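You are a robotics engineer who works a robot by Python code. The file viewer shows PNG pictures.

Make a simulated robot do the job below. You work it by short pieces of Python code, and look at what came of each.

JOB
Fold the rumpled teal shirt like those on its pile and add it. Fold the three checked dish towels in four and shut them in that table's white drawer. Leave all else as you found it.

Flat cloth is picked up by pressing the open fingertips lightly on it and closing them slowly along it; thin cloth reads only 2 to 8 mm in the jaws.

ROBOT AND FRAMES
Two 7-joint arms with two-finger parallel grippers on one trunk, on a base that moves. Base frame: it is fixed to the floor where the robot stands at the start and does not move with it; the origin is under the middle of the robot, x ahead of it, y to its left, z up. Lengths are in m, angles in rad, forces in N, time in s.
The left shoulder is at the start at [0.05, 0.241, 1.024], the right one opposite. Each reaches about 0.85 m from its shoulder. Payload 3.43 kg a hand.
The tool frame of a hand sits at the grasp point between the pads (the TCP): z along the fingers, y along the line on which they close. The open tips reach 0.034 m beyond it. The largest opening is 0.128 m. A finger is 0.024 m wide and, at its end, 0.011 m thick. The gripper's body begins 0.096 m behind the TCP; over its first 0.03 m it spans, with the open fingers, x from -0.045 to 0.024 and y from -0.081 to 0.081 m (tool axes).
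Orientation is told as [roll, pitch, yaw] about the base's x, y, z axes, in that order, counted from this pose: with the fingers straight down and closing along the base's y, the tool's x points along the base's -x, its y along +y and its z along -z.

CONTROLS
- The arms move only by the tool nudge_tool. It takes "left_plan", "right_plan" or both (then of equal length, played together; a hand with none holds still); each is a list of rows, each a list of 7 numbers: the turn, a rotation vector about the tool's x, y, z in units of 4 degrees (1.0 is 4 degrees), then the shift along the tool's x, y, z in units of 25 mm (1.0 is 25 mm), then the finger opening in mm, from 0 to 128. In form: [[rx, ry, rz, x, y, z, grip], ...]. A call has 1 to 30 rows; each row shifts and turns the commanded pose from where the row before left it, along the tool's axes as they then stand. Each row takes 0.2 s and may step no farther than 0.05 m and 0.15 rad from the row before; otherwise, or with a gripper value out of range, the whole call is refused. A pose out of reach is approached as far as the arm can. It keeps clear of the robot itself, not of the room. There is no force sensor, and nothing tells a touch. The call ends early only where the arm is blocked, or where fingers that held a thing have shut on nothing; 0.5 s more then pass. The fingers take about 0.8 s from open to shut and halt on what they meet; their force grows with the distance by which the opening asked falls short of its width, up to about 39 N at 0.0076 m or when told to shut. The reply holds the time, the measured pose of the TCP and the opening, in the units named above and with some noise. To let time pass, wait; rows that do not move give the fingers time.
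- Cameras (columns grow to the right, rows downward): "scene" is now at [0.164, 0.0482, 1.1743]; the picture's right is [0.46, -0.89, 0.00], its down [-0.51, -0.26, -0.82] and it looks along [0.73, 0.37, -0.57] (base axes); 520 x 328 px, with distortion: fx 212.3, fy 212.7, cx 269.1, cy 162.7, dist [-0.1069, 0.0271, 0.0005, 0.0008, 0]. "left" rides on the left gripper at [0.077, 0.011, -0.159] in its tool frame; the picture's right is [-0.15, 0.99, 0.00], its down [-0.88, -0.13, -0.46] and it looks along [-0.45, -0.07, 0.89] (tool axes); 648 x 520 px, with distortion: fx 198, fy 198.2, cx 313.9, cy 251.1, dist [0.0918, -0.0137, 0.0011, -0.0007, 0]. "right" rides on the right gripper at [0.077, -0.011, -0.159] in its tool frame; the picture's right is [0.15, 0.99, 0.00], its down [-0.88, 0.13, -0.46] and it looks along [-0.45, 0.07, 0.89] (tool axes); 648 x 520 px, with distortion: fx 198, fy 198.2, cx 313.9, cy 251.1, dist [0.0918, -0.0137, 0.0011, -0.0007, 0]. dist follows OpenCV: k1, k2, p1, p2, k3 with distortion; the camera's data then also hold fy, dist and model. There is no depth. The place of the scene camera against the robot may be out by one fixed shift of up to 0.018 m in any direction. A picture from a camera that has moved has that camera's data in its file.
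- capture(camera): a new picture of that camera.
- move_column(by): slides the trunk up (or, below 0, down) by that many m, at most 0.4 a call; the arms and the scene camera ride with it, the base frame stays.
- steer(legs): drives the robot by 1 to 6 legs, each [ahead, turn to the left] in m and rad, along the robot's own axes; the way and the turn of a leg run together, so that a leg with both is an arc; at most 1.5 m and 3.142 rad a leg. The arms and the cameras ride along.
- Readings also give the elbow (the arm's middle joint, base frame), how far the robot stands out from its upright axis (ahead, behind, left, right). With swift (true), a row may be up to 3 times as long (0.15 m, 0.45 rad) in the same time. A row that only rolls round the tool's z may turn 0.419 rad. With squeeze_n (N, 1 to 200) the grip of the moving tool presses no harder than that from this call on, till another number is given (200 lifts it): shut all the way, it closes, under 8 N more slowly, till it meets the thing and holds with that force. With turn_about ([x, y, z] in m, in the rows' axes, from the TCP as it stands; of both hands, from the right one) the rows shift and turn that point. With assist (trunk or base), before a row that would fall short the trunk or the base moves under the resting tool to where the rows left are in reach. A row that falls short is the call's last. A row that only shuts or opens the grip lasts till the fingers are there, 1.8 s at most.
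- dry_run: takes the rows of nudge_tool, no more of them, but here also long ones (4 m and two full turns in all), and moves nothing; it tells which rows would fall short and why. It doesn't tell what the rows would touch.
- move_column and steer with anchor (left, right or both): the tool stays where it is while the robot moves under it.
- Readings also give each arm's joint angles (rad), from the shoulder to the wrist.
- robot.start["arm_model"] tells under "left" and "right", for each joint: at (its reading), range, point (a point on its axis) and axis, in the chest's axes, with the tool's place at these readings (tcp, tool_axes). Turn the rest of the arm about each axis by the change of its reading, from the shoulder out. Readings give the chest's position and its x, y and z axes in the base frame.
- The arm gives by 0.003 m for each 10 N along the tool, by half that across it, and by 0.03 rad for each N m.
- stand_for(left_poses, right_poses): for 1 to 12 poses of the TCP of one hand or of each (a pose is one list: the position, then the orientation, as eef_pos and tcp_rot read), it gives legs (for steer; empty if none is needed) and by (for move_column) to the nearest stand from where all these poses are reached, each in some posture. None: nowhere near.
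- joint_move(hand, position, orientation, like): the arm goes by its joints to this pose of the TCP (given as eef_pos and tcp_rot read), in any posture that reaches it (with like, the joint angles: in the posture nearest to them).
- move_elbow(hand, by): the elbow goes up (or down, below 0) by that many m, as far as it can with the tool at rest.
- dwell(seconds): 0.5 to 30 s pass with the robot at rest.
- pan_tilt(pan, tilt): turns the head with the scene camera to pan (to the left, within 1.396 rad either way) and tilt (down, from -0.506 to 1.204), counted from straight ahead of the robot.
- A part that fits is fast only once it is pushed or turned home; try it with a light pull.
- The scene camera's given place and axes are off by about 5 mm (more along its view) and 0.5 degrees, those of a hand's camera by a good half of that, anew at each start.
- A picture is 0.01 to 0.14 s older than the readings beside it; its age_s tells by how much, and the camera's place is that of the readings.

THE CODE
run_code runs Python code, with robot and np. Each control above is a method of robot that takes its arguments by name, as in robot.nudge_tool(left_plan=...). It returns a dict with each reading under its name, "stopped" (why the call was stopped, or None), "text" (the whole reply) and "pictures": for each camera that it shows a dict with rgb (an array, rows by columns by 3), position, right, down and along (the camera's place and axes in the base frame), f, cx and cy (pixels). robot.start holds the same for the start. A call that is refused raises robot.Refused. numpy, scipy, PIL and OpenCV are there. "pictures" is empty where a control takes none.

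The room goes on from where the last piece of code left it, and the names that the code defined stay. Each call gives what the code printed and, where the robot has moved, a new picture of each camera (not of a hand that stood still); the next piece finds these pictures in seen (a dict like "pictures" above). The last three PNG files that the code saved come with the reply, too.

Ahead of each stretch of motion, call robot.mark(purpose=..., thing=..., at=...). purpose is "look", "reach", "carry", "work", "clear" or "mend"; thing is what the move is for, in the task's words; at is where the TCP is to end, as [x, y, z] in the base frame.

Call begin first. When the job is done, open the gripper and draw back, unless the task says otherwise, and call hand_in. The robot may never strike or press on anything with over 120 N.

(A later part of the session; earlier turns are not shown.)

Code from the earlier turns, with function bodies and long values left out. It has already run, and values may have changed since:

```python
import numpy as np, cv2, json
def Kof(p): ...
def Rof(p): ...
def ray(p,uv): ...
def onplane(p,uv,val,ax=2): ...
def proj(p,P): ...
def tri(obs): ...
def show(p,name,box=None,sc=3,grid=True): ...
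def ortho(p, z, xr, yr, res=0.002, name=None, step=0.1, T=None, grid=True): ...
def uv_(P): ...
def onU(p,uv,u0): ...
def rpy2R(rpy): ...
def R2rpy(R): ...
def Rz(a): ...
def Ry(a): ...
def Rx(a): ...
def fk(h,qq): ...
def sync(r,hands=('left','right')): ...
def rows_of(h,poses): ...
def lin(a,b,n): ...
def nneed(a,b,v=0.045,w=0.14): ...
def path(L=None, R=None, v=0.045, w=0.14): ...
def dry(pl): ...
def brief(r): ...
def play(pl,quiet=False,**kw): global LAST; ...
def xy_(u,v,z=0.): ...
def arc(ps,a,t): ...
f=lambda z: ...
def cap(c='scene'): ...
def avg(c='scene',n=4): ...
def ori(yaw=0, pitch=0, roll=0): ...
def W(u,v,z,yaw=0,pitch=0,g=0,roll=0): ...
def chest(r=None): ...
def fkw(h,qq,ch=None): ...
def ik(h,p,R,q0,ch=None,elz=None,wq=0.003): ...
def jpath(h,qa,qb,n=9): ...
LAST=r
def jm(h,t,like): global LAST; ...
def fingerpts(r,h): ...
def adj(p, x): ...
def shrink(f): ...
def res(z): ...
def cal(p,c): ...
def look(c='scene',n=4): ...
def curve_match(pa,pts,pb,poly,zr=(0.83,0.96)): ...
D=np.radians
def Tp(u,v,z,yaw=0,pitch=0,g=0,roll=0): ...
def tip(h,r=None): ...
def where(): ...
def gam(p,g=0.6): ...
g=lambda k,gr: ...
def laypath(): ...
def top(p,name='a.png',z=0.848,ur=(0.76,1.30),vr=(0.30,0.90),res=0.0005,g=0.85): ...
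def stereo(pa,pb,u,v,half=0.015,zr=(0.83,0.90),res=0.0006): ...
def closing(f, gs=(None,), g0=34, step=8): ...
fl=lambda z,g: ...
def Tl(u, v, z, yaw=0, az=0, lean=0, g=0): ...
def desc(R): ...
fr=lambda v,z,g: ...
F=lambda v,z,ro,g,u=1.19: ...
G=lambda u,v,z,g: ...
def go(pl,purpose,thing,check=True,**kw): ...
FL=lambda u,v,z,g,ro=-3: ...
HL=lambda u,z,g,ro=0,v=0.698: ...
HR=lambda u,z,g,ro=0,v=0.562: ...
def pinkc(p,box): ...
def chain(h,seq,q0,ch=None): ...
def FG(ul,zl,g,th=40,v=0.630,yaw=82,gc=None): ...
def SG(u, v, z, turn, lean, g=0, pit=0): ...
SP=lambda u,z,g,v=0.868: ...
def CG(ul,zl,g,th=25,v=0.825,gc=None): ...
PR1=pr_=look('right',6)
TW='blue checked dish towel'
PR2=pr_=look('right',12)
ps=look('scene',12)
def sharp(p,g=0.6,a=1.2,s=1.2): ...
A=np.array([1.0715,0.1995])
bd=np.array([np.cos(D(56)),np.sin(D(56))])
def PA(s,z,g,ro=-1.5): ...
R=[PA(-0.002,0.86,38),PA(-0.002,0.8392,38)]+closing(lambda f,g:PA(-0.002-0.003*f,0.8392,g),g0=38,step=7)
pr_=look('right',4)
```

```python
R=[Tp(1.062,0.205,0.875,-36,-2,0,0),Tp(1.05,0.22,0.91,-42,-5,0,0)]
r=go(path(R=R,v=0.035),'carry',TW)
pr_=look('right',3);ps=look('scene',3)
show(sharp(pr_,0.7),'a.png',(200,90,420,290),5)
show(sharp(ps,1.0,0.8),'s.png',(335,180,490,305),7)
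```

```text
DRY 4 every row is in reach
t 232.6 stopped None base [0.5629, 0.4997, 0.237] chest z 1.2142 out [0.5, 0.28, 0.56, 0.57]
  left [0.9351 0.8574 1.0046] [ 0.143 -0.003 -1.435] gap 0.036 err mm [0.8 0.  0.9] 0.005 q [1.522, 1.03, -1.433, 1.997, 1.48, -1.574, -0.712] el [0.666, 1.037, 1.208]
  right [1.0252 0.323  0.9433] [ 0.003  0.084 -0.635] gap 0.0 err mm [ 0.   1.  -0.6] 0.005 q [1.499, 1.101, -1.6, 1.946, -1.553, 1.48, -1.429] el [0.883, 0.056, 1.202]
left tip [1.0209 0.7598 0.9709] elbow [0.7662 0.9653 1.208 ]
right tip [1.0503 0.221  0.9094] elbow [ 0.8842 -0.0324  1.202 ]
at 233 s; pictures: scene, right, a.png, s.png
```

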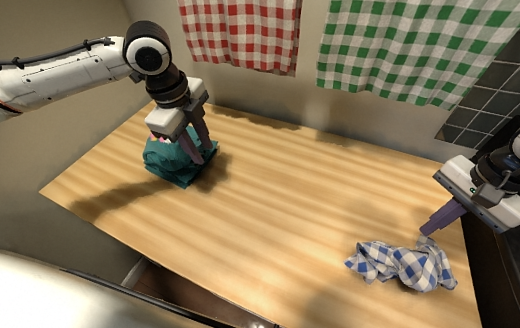

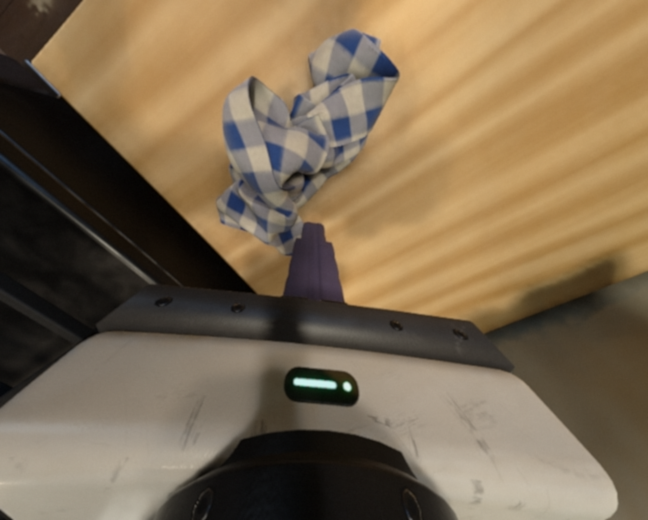

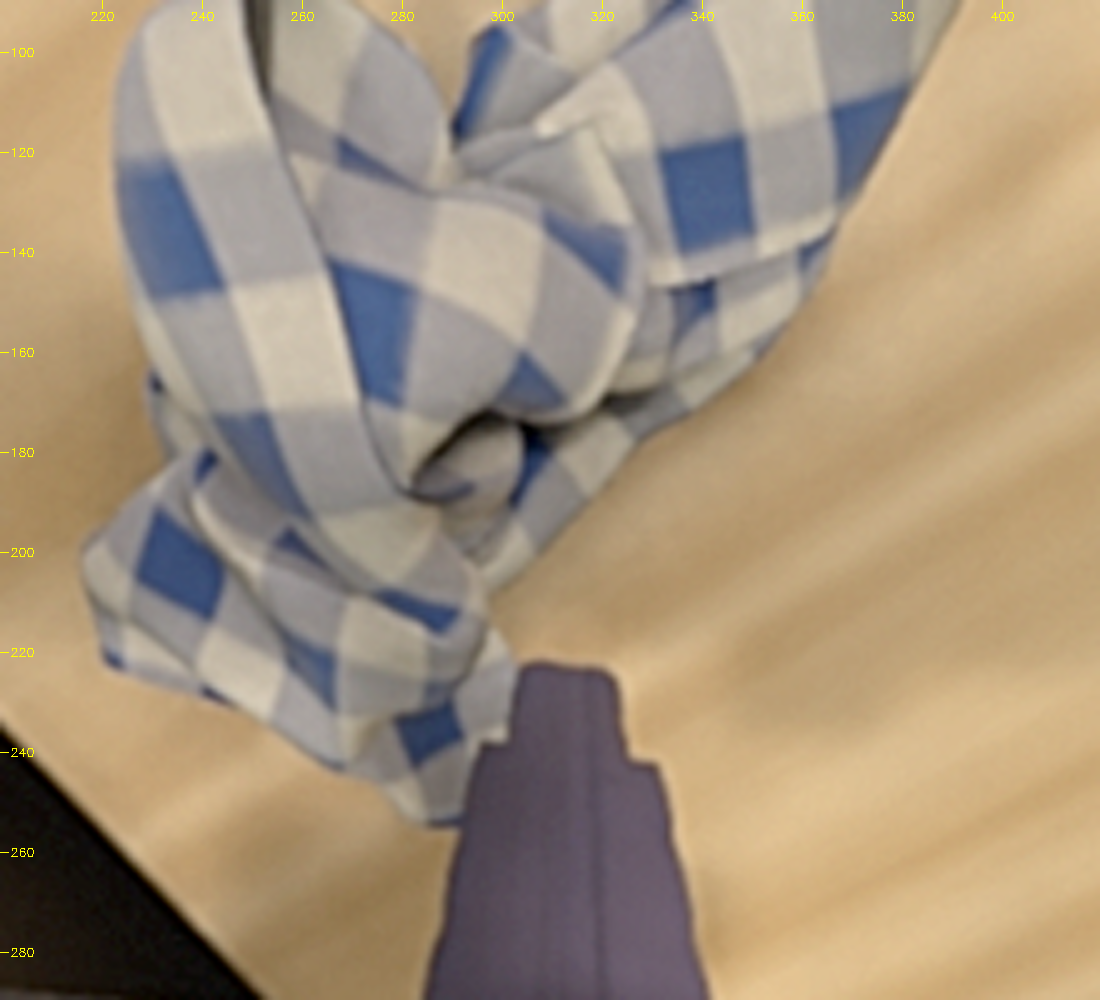

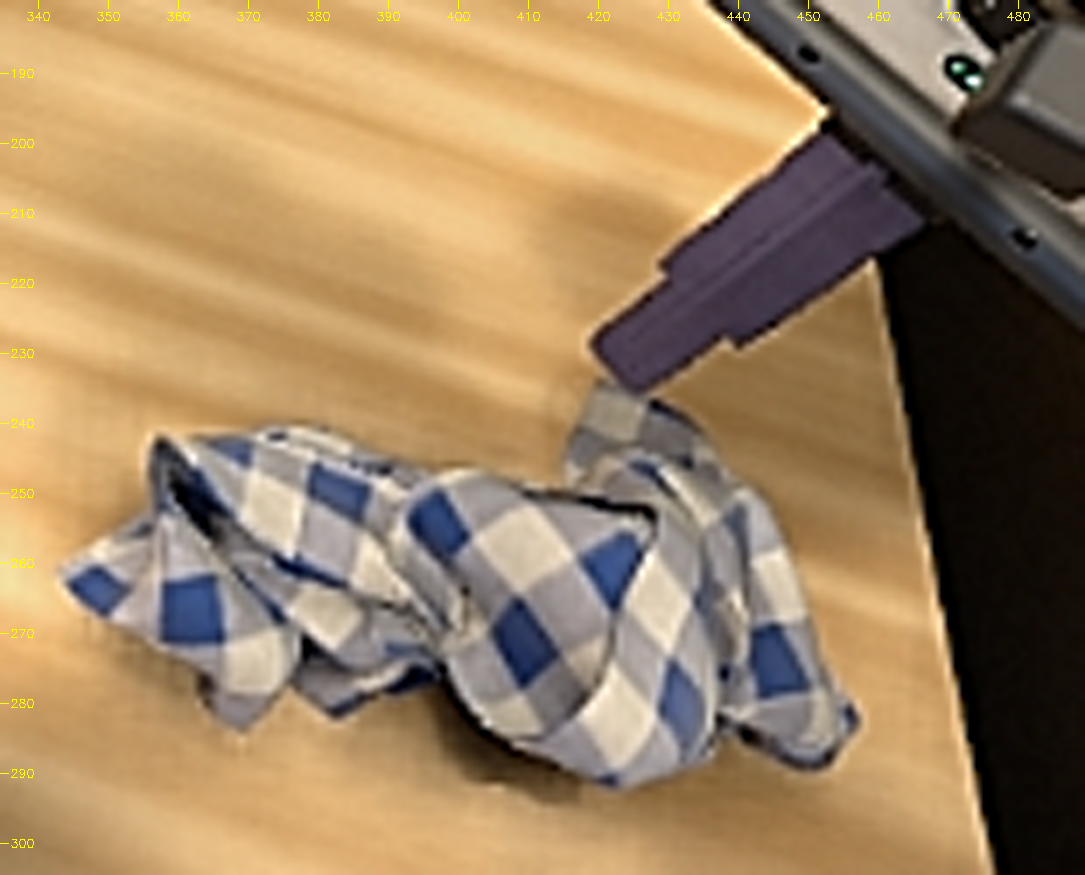

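```python
PR3=pr_
print(uv_(onplane(ps,np.array([[420,233.5],[418,237.5]]),0.843)))
R=[Tp(1.075,0.20,0.89,-38,0,44,0)]*2
r=go(path(R=R,v=0.035),'mend',TW)
PR4=pr_=look('right',6);ps=look('scene',3)
show(sharp(pr_,0.7),'a.png',(230,130,390,290),6)
top(sharp(pr_,0.7),'b.png',0.842,(0.98,1.14),(0.11,0.27),0.0002,1);
```

```text
[[1.0774 0.1984 0.843 ]
 [1.0644 0.2037 0.843 ]]
DRY 3 every row is in reach
t 233.4 stopped None base [0.5629, 0.4997, 0.237] chest z 1.2143 out [0.5, 0.28, 0.56, 0.57]
  left [0.9352 0.8574 1.0045] [ 0.143 -0.003 -1.435] gap 0.036 err mm [0.9 0.  0.8] 0.005 q [1.522, 1.03, -1.433, 1.997, 1.48, -1.573, -0.712] el [0.666, 1.037, 1.208]
  right [1.0502 0.3072 0.9227] [ 0.007  0.    -0.567] gap 0.0441 err mm [ 0.5  0.9 -1.3] 0.008 q [1.471, 1.093, -1.627, 1.902, -1.662, 1.442, -1.522] el [0.885, 0.057, 1.197]
left tip [1.021  0.7598 0.9708] elbow [0.7662 0.9653 1.208 ]
right tip [1.0758 0.201  0.8887] elbow [ 0.8863 -0.0316  1.197 ]
at 233 s; pictures: scene, right, a.png, b.png
```

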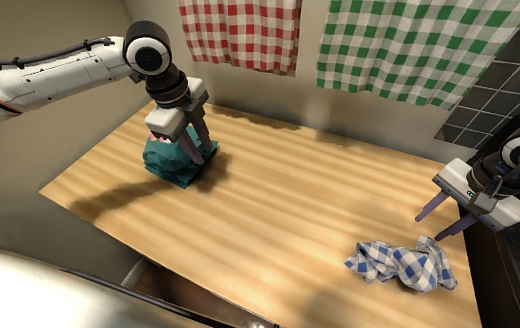

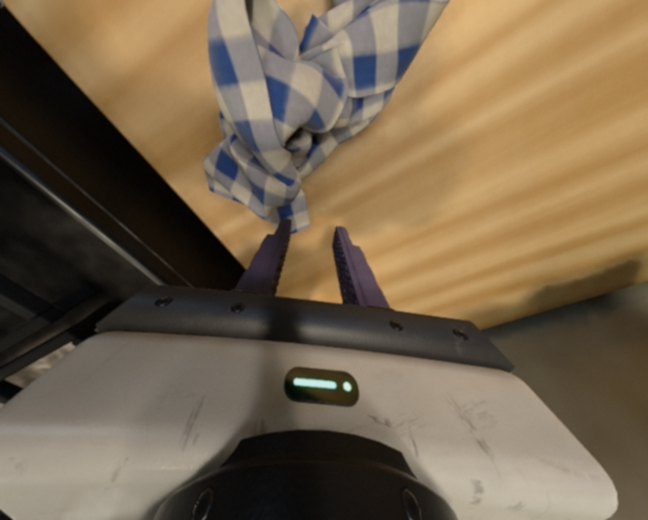

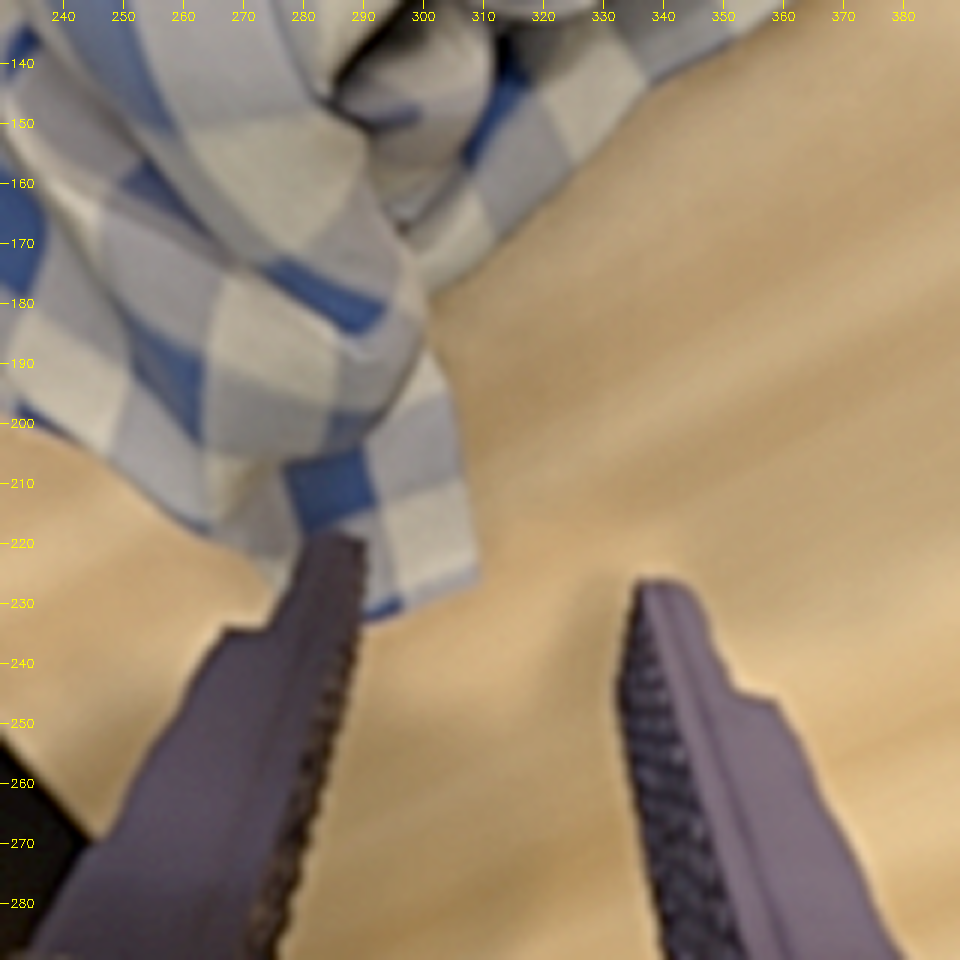

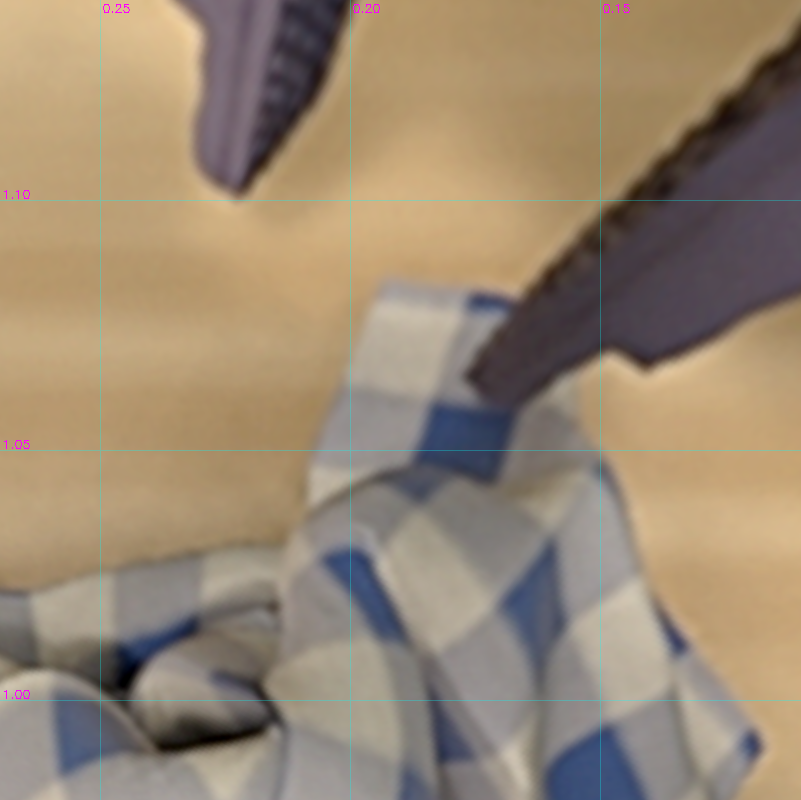

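```python
show(sharp(PR3,0.7),'a.png',(200,15,410,200),5)
for nm,ob in [('C',[(PR2,(281,29)),(PR3,(297,95))]),('B',[(PR2,(211,199.5)),(PR3,(220.5,222.5)),(PR1,(254,259))]),('tipL',[(PR1,(303.5,112)),(PR3,(353,29))]),('ridge',[(PR1,(324,138)),(PR3,(399,72))])]:
    X,e=tri([(p,np.array(q,float)) for p,q in ob]);print(nm,uv_(X).round(3),e)
```

```text
C [[0.943 0.278 0.873]] [array([-0.5,  0.5]), array([ 0.5, -0.3])]
B [[0.989 0.115 0.839]] [array([ 0.2, -0.1]), array([-0.3,  0. ]), array([0.1, 0. ])]
tipL [[0.937 0.36  0.845]] [array([-8.9,  1.9]), array([13.2,  3.8])]
ridge [[0.983 0.356 0.886]] [array([-0.5, -0.1]), array([0.6, 0.4])]
at 233 s; pictures: a.png
```

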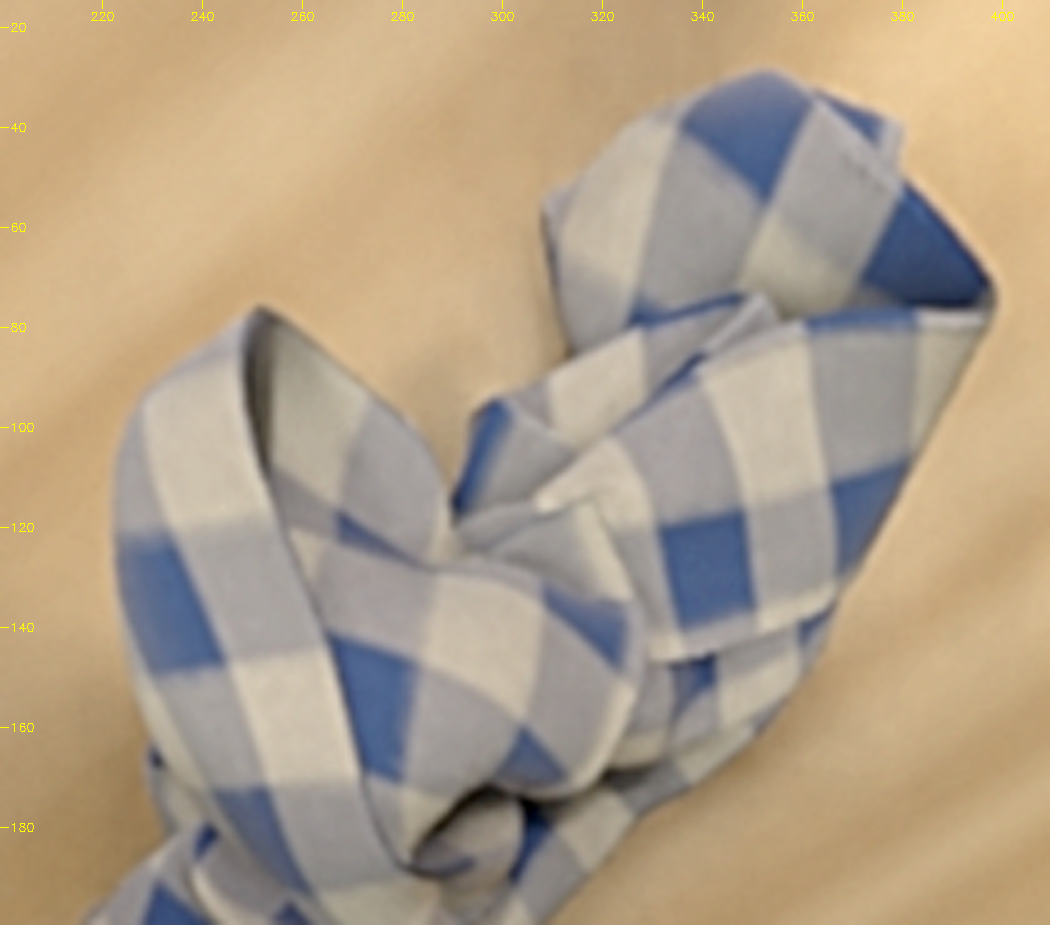

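```python
def PB(z,g): return Tp(1.0612,0.1785,z,17,0,g,0)
R=[Tp(1.064,0.181,0.866,10,0,38,0),PB(0.8395,36)]+[PB(0.8395,g) for g in (30,24,18,13,0,0)]
r=go(path(R=R,v=0.035,w=0.145),'mend',TW)
pr_=look('right',4)
show(sharp(pr_,0.7),'a.png',(230,130,390,290),6)
```

```text
DRY 13 every row is in reach
t 242.5 stopped None base [0.5629, 0.4997, 0.237] chest z 1.2135 out [0.5, 0.28, 0.56, 0.58]
  left [0.9347 0.8577 1.0046] [ 0.145 -0.004 -1.435] gap 0.036 err mm [0.4 0.3 0.9] 0.007 q [1.524, 1.03, -1.431, 1.997, 1.482, -1.574, -0.712] el [0.666, 1.037, 1.208]
  right [1.0391 0.2855 0.8757] [ 0.005 -0.009  0.401] gap 0.0035 err mm [1.  1.9 2.2] 0.011 q [1.41, 1.148, -1.71, 1.913, -1.733, 1.314, -2.517] el [0.871, 0.045, 1.188]
left tip [1.0206 0.7601 0.971 ] elbow [0.7662 0.9653 1.208 ]
right tip [1.0627 0.1806 0.8417] elbow [ 0.8711 -0.0422  1.188 ]
at 243 s; pictures: scene, right, a.png
```

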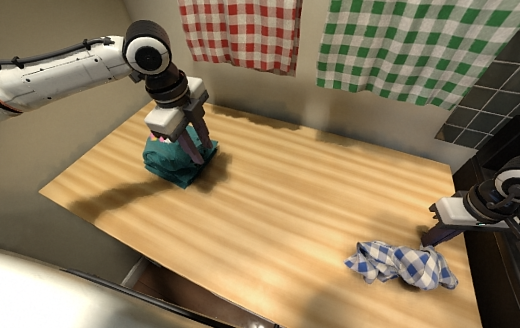

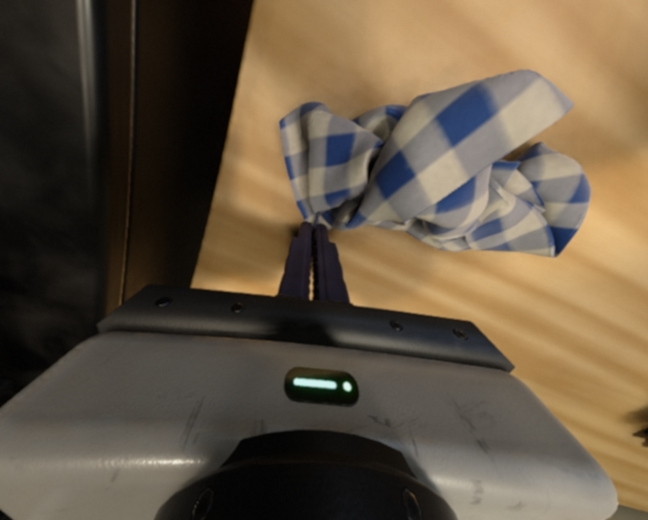

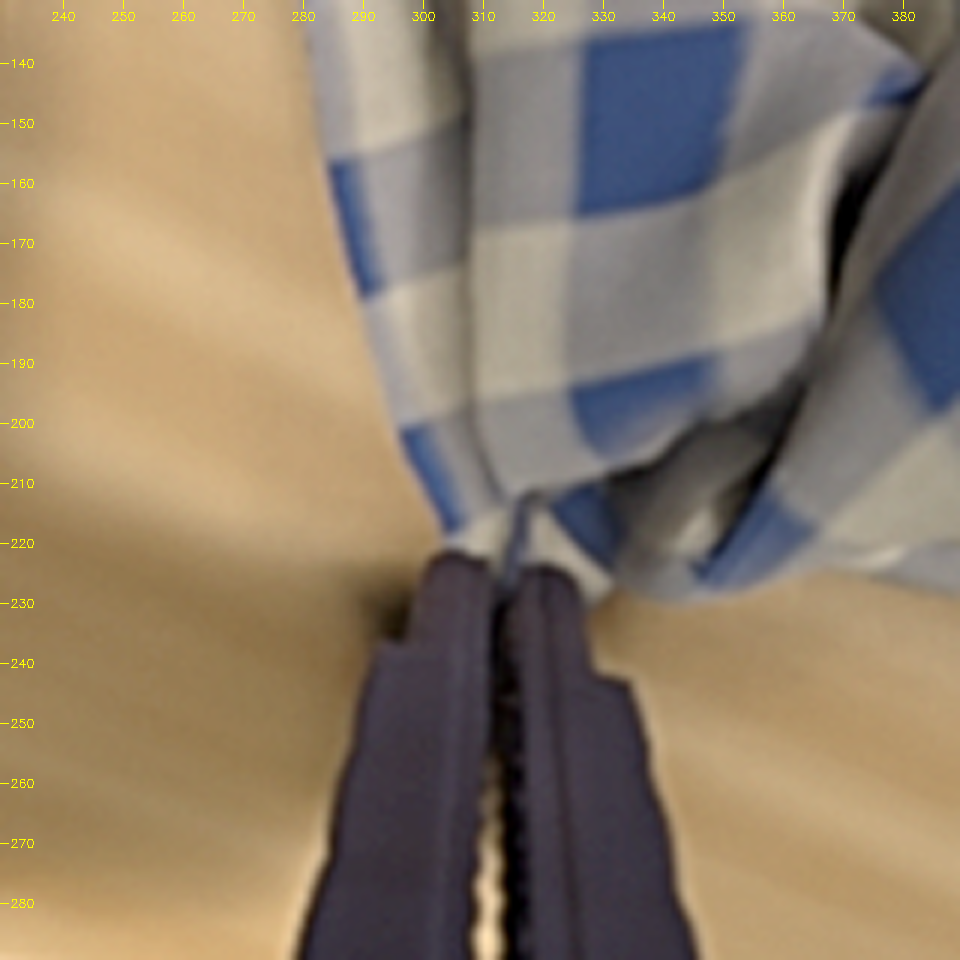

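```python
R=[Tl(1.055,0.19,0.90,15,40,3,0),Tl(1.03,0.25,1.05,8,40,18,0),Tl(1.01,0.31,1.22,0,40,36,0),Tl(1.0,0.36,1.41,-8,40,55,0)]
L=[Tp(1.02,0.745,0.985,-88,5,36,6),Tp(1.01,0.70,1.02,-89,22,40,4),Tp(1.0,0.64,1.06,-90,40,44,2),Tp(0.99,0.58,1.10,-90,55,48,0)]
pl=path(R=R,L=L,v=0.042,w=0.145)
r=go(pl,'carry',TW)
pl_=look('left',3);ps=look('scene',3)
show(gam(pl_,0.7),'a.png',None,2)
show(ps,'s.png',None,2)
```

```text
DRY 16 every row is in reach
t 246.3 stopped None base [0.563, 0.4997, 0.237] chest z 1.2145 out [0.48, 0.28, 0.57, 0.55]
  left [0.9253 0.7035 1.1205] [ 0.007 -0.962 -1.477] gap 0.047 err mm [ 0.9 -0.1  1. ] 0.005 q [1.337, 1.065, -1.147, 1.916, 2.286, -1.194, -0.942] el [0.652, 1.041, 1.184]
  right [0.9385 0.4378 1.4291] [ 0.817 -0.585 -0.299] gap 0.0032 err mm [-1.1 -0.3 -0.4] 0.006 q [2.36, 0.92, -1.061, 1.951, -1.237, 1.6, -1.559] el [0.854, 0.081, 1.365]
left tip [0.991  0.5797 1.1011] elbow [0.7527 0.9707 1.184 ]
right tip [0.999  0.3598 1.4097] elbow [ 0.8578 -0.0047  1.365 ]
at 249 s; pictures: scene, right, left, a.png, s.png
```

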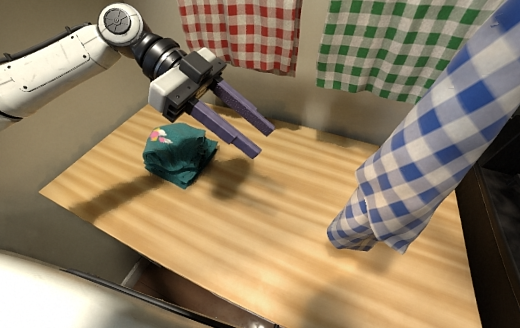

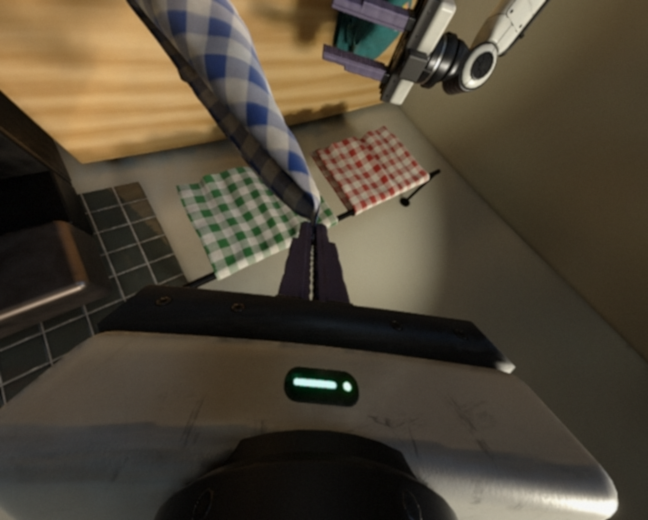

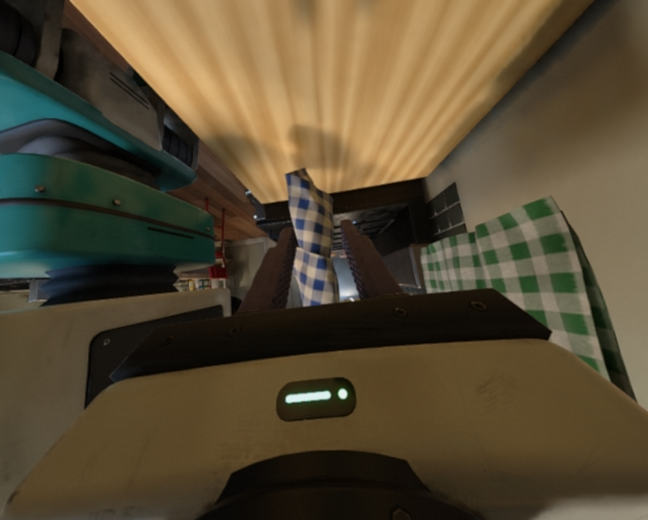

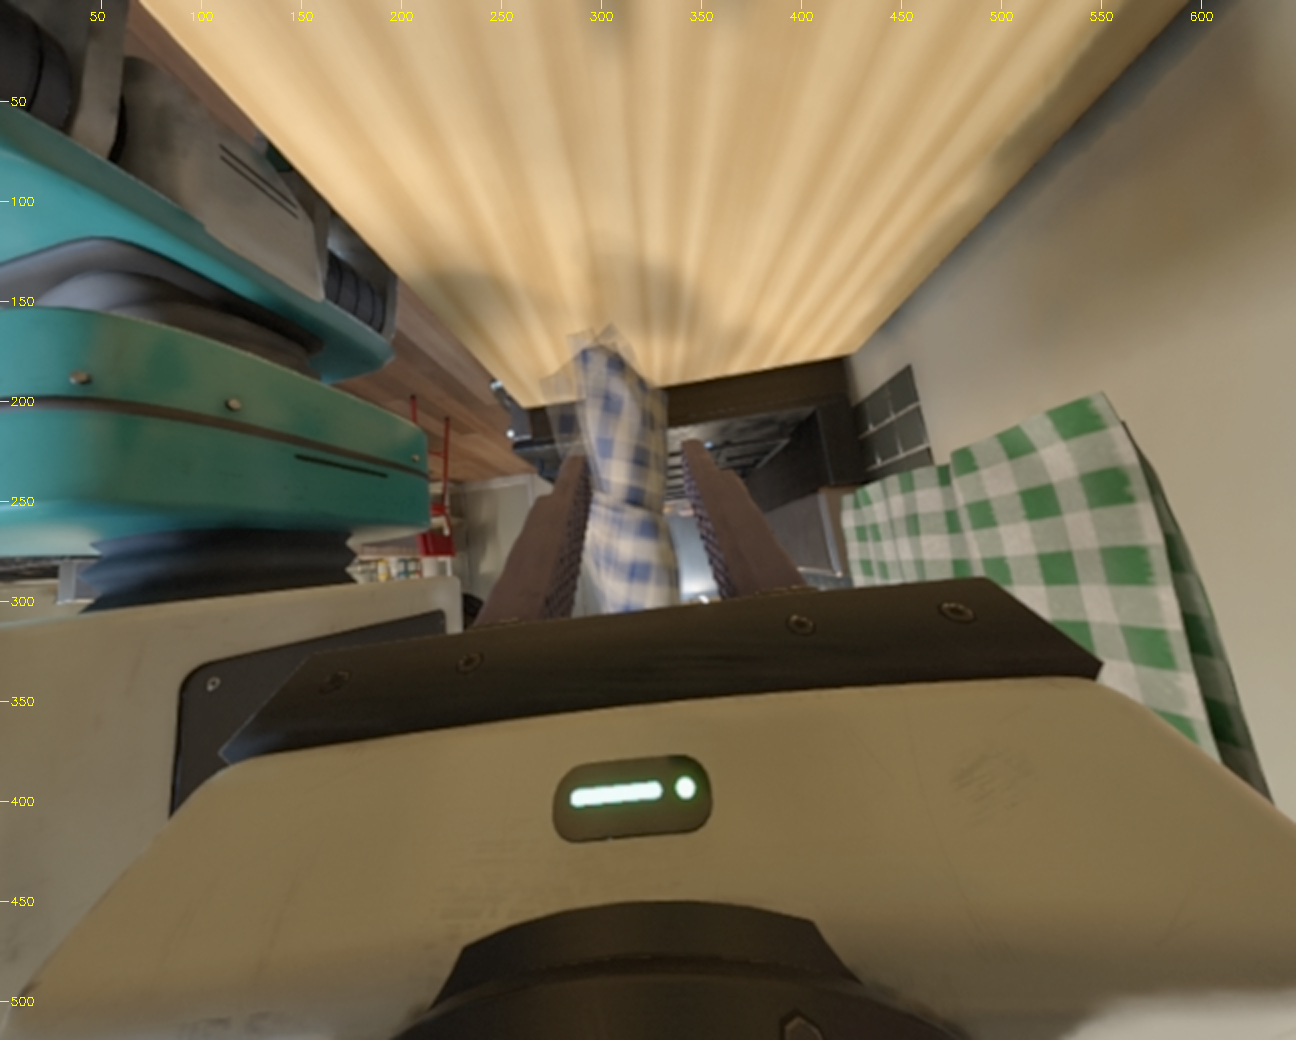

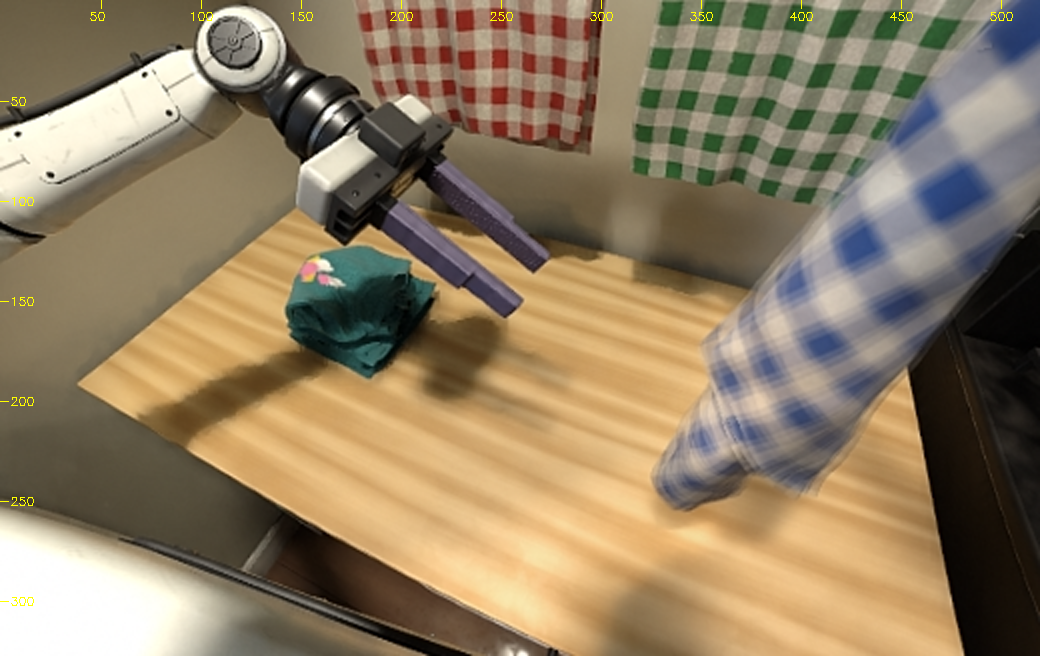

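```python
def chg(c='scene'):
    a=look(c,1);b=look(c,1)
    return np.abs(cv2.GaussianBlur(a['rgb'].astype(np.float32),(0,0),1.5)-cv2.GaussianBlur(b['rgb'].astype(np.float32),(0,0),1.5)).max()
for k in range(8):
    c=chg();print(c)
    if c<14: break
PS5=ps=look('scene',3);PL5=pl_=look('left',3);PR5=pr_=look('right',3)
show(sharp(pl_,0.6),'a.png',(260,150,380,320),6)
show(sharp(ps,0.9,0.6),'s.png',(300,60,520,280),5)
show(sharp(pr_,0.6),'b.png',(100,0,360,240),4)
```

```text
31.331345
1.9442749
at 253 s; pictures: a.png, s.png, b.png
```

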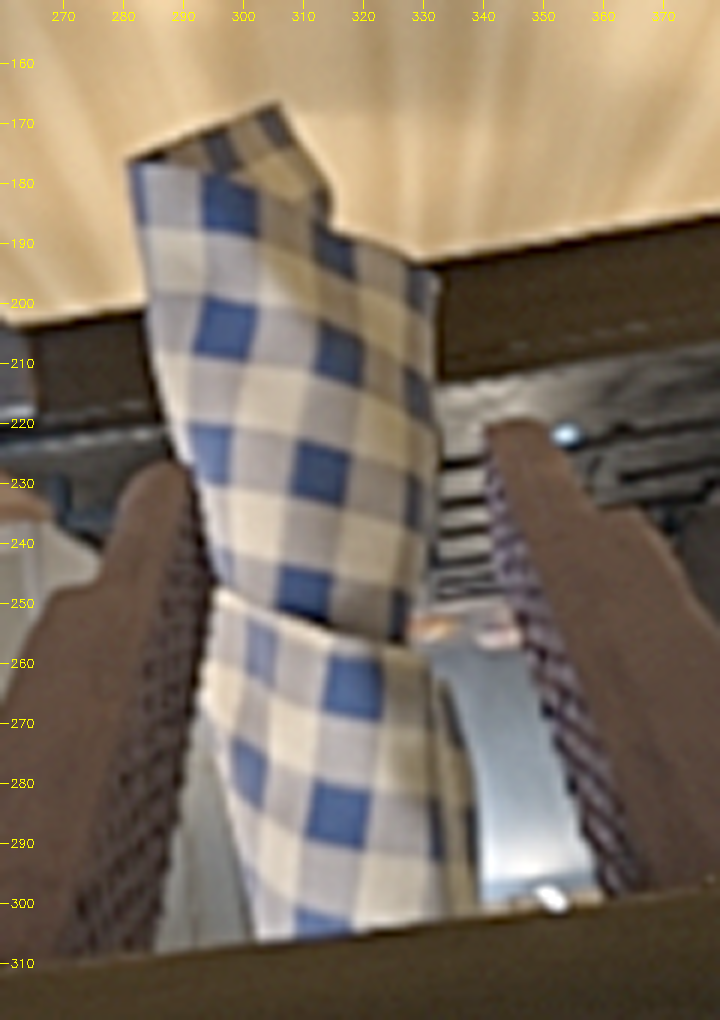

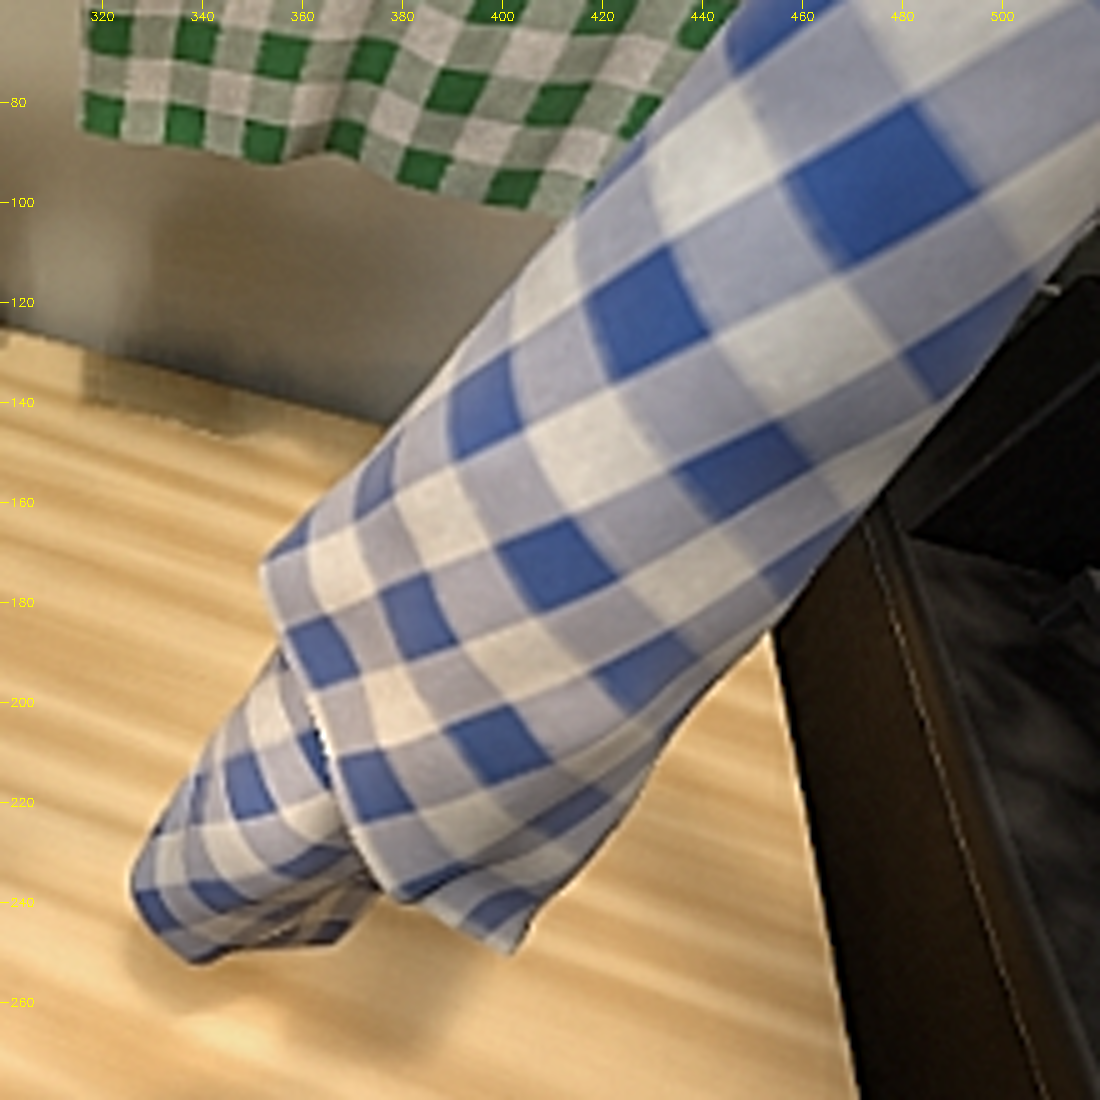

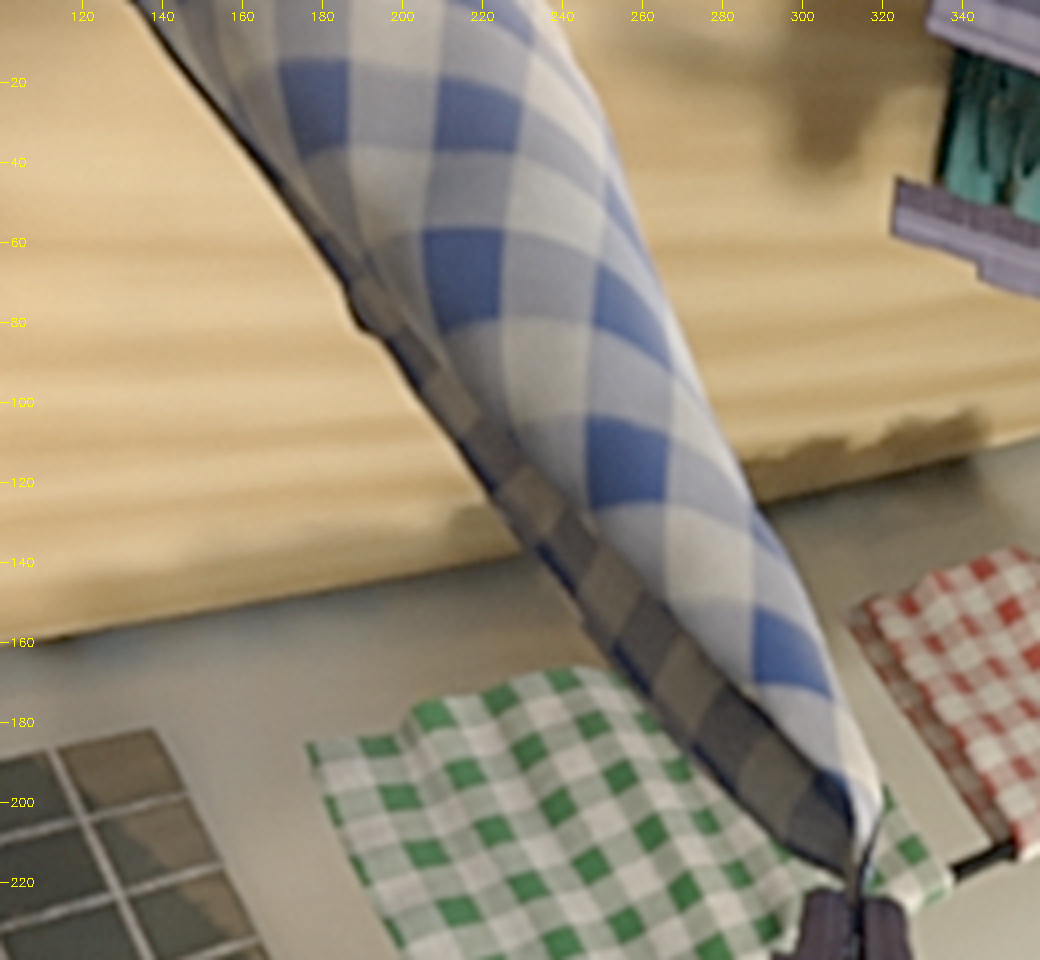

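```python
def epi(p1,uv,p2,name,box=None,sc=3,rng=(0.1,0.8),im2=None):
    d=ray(p1,np.array(uv,float))[0];ts=np.linspace(*rng,29);X=p1['position']+ts[:,None]*d
    return X,proj(p2,X)
def onV(p,uv,v):
    d=uv_(p['position']+ray(p,np.array(uv,float))[0])[0]-uv_(p['position'])[0];o=uv_(p['position'])[0]
    return o+d*(v-o[1])/d[1]
print('cams',uv_(PL5['position']),uv_(PS5['position']),uv_(PR5['position']))
for q in [(305,166.5),(281,176),(333,195),(295,247),(331,259),(333,264)]:
    print(q)
    for v in (0.42,0.39,0.36,0.33,0.30):
        X=onV(PL5,q,v);P=xy_(*X);print('   ',X.round(3),'scene',proj(PS5,P)[0].round(0),'right',proj(PR5,P)[0].round(0))
```

```text
cams [[0.9991 0.7795 1.1457]] [[0.7573 0.4734 1.3449]] [[0.8213 0.2767 1.4707]]
(305, 166.5)
    [0.979 0.42  0.93 ] scene [335. 224.] right [172. -70.]
    [0.978 0.39  0.912] scene [347. 233.] right [141. -83.]
    [0.976 0.36  0.894] scene [358. 242.] right [110. -97.]
    [0.974 0.33  0.876] scene [369. 250.] right [  77. -110.]
    [0.973 0.3   0.858] scene [379. 258.] right [  43. -121.]
(281, 176)
    [0.931 0.42  0.941] scene [331. 244.] right [ 159. -137.]
    [0.925 0.39  0.924] scene [344. 255.] right [ 123. -157.]
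    [0.919 0.36  0.907] scene [356. 266.] right [  87. -174.]
    [0.914 0.33  0.89 ] scene [367. 276.] right [  54. -183.]
    [0.908 0.3   0.873] scene [379. 286.] right [-10000. -10000.]
(333, 195)
    [1.024 0.42  0.995] scene [347. 190.] right [202.   9.]
    [1.027 0.39  0.982] scene [360. 197.] right [178.   5.]
    [1.029 0.36  0.97 ] scene [373. 204.] right [153.   0.]
    [1.031 0.33  0.957] scene [385. 211.] right [126.  -5.]
    [1.033 0.3   0.945] scene [397. 218.] right [ 98. -10.]
(295, 247)
    [0.941 0.42  1.083] scene [354. 202.] right [214. -53.]
    [0.936 0.39  1.077] scene [374. 213.] right [181. -68.]
    [0.932 0.36  1.072] scene [394. 225.] right [144. -85.]
    [0.927 0.33  1.067] scene [414. 237.] right [ 101. -104.]
    [0.922 0.3   1.062] scene [434. 248.] right [  54. -121.]
(331, 259)
    [1.004 0.42  1.114] scene [366. 157.] right [236.  44.]
    [1.004 0.39  1.111] scene [386. 164.] right [213.  44.]
    [1.005 0.36  1.109] scene [406. 170.] right [188.  43.]
    [1.005 0.33  1.106] scene [426. 177.] right [161.  42.]
    [1.006 0.3   1.103] scene [445. 184.] right [131.  41.]
(333, 264)
    [1.006 0.42  1.123] scene [369. 151.] right [240.  51.]
    [1.007 0.39  1.121] scene [389. 158.] right [217.  52.]
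    [1.008 0.36  1.12 ] scene [409. 164.] right [193.  52.]
    [1.008 0.33  1.118] scene [430. 171.] right [166.  52.]
    [1.009 0.3   1.116] scene [450. 177.] right [137.  52.]
at 253 s; pictures: none, as the robot has not moved
```

```python
PR5=pr_=look('right',10)
show(sharp(pr_,0.4,0.8),'a.png',(120,0,290,200),5)
o=uv_(PR5['position'])[0]
for q in [(190,81),(245,155),(131,0)]:
    d=uv_(PR5['position']+ray(PR5,np.array(q,float))[0])[0]-o
    for z in (1.35,1.3,1.25,1.2,1.15,1.12,1.08,1.04):
        X=o+d*(z-o[2])/d[2];P=xy_(*X);print(q,X.round(3),'dist',np.linalg.norm(X-tip('right')).round(3),'left',proj(PL5,P)[0].round(0),'scene',proj(PS5,P)[0].round(0))
```

```text
(190, 81) [0.896 0.3   1.35 ] dist 0.133 left [298. 377.] scene [-10000. -10000.]
(190, 81) [0.927 0.31  1.3  ] dist 0.14 left [308. 352.] scene [862.  42.]
(190, 81) [0.957 0.32  1.25 ] dist 0.17 left [319. 327.] scene [541. 118.]
(190, 81) [0.988 0.33  1.2  ] dist 0.212 left [329. 303.] scene [472. 137.]
(190, 81) [1.019 0.34  1.15 ] dist 0.261 left [340. 278.] scene [434. 148.]
(190, 81) [1.037 0.346 1.12 ] dist 0.293 left [347. 263.] scene [418. 153.]
(190, 81) [1.062 0.354 1.08 ] dist 0.336 left [356. 242.] scene [401. 158.]
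(190, 81) [1.087 0.361 1.04 ] dist 0.38 left [365. 222.] scene [388. 161.]
(245, 155) [0.944 0.322 1.35 ] dist 0.089 left [319. 379.] scene [-10000. -10000.]
(245, 155) [0.995 0.341 1.3  ] dist 0.111 left [340. 354.] scene [557.  26.]
(245, 155) [1.046 0.36  1.25 ] dist 0.166 left [362. 327.] scene [461.  65.]
(245, 155) [1.097 0.379 1.2  ] dist 0.232 left [386. 299.] scene [419.  81.]
(245, 155) [1.148 0.397 1.15 ] dist 0.302 left [413. 269.] scene [392.  92.]
(245, 155) [1.178 0.409 1.12 ] dist 0.344 left [430. 250.] scene [380.  96.]
(245, 155) [1.219 0.424 1.08 ] dist 0.402 left [456. 222.] scene [368. 101.]
(245, 155) [1.26  0.439 1.04 ] dist 0.459 left [485. 191.] scene [358. 105.]
(131, 0) [0.872 0.29  1.35 ] dist 0.157 left [288. 376.] scene [-10000. -10000.]
(131, 0) [0.892 0.296 1.3  ] dist 0.166 left [294. 351.] scene [-10000. -10000.]
(131, 0) [0.913 0.301 1.25 ] dist 0.191 left [300. 327.] scene [629. 164.]
(131, 0) [0.934 0.307 1.2  ] dist 0.226 left [306. 304.] scene [514. 181.]
(131, 0) [0.955 0.312 1.15 ] dist 0.268 left [312. 281.] scene [465. 191.]
(131, 0) [0.967 0.315 1.12 ] dist 0.295 left [316. 268.] scene [445. 196.]
(131, 0) [0.984 0.32  1.08 ] dist 0.332 left [320. 250.] scene [424. 200.]
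(131, 0) [1.001 0.324 1.04 ] dist 0.371 left [325. 232.] scene [408. 204.]
at 253 s; pictures: a.png
```

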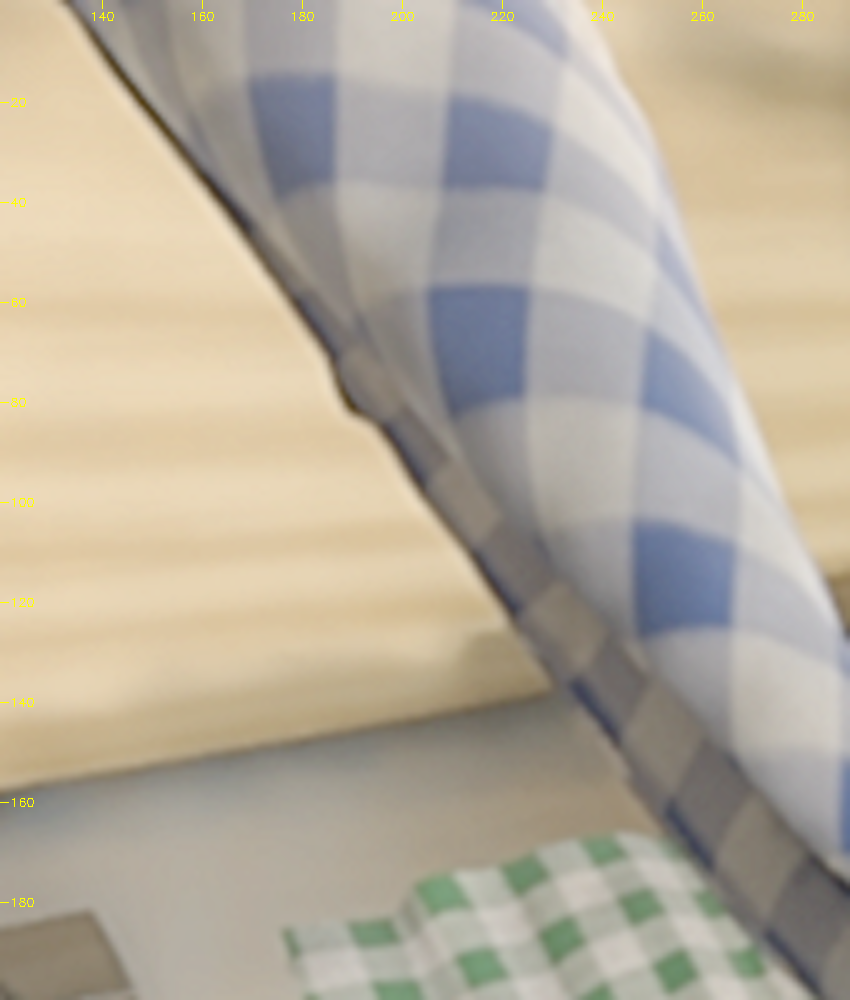

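```python
R=[Tl(0.995,0.36,1.405,-50,40,32,0),Tl(0.99,0.36,1.40,-110,40,15,0),Tl(0.985,0.36,1.40,-175,40,12,0)]
chain('right',[('r',x) for x in R],LAST['right_joint angles'])
pl=path(R=R,v=0.042,w=0.145)
r=go(pl,'work',TW)
for k in range(8):
    c=chg();print(c)
    if c<10: break
PS5=ps=look('scene',3);PL5=pl_=look('left',3);PR5=pr_=look('right',3)
show(sharp(pl_,0.6),'a.png',(260,150,380,320),6)
show(sharp(ps,0.9,0.6),'s.png',(300,60,520,280),5)
```

```text
r      [-50.  40.  32.] [ 2.48  0.66 -1.25  1.54 -1.05  1.88 -0.95] 0.0 wrist [0.885 0.268 1.634] elbow [0.866 0.057 1.421] d 0.466
r      [-110.   40.   15.] [ 2.66  0.47 -1.64  1.24 -0.8   1.99 -0.1 ] 0.0001 wrist [0.936 0.315 1.661] elbow [0.841 0.106 1.466] d 0.52
r      [-175.   40.   12.] [ 2.8   0.41 -1.91  1.19 -0.63  1.94  0.92] 0.0 wrist [0.942 0.324 1.664] elbow [0.81  0.12  1.487] d 0.527
DRY 22 every row is in reach
t 257.5 stopped None base [0.563, 0.4997, 0.237] chest z 1.2137 out [0.48, 0.28, 0.57, 0.42]
  left [0.9253 0.704  1.1204] [ 0.007 -0.962 -1.477] gap 0.047 err mm [0.9 0.4 0.9] 0.005 q [1.339, 1.065, -1.147, 1.916, 2.286, -1.194, -0.941] el [0.652, 1.041, 1.184]
  right [0.9375 0.4513 1.4322] [-0.12   0.178 -2.967] gap 0.0026 err mm [-1.7 -0.2 -1.1] 0.007 q [2.747, 0.429, -1.803, 1.208, -0.691, 1.974, 0.974] el [0.806, 0.198, 1.48]
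left tip [0.991  0.5802 1.101 ] elbow [0.7527 0.9707 1.184 ]
right tip [0.9835 0.36   1.399 ] elbow [0.8217 0.1165 1.48  ]
144.14726
59.402607
85.19077
69.11207
57.119385
2.261383
at 262 s; pictures: scene, right, a.png, s.png
```

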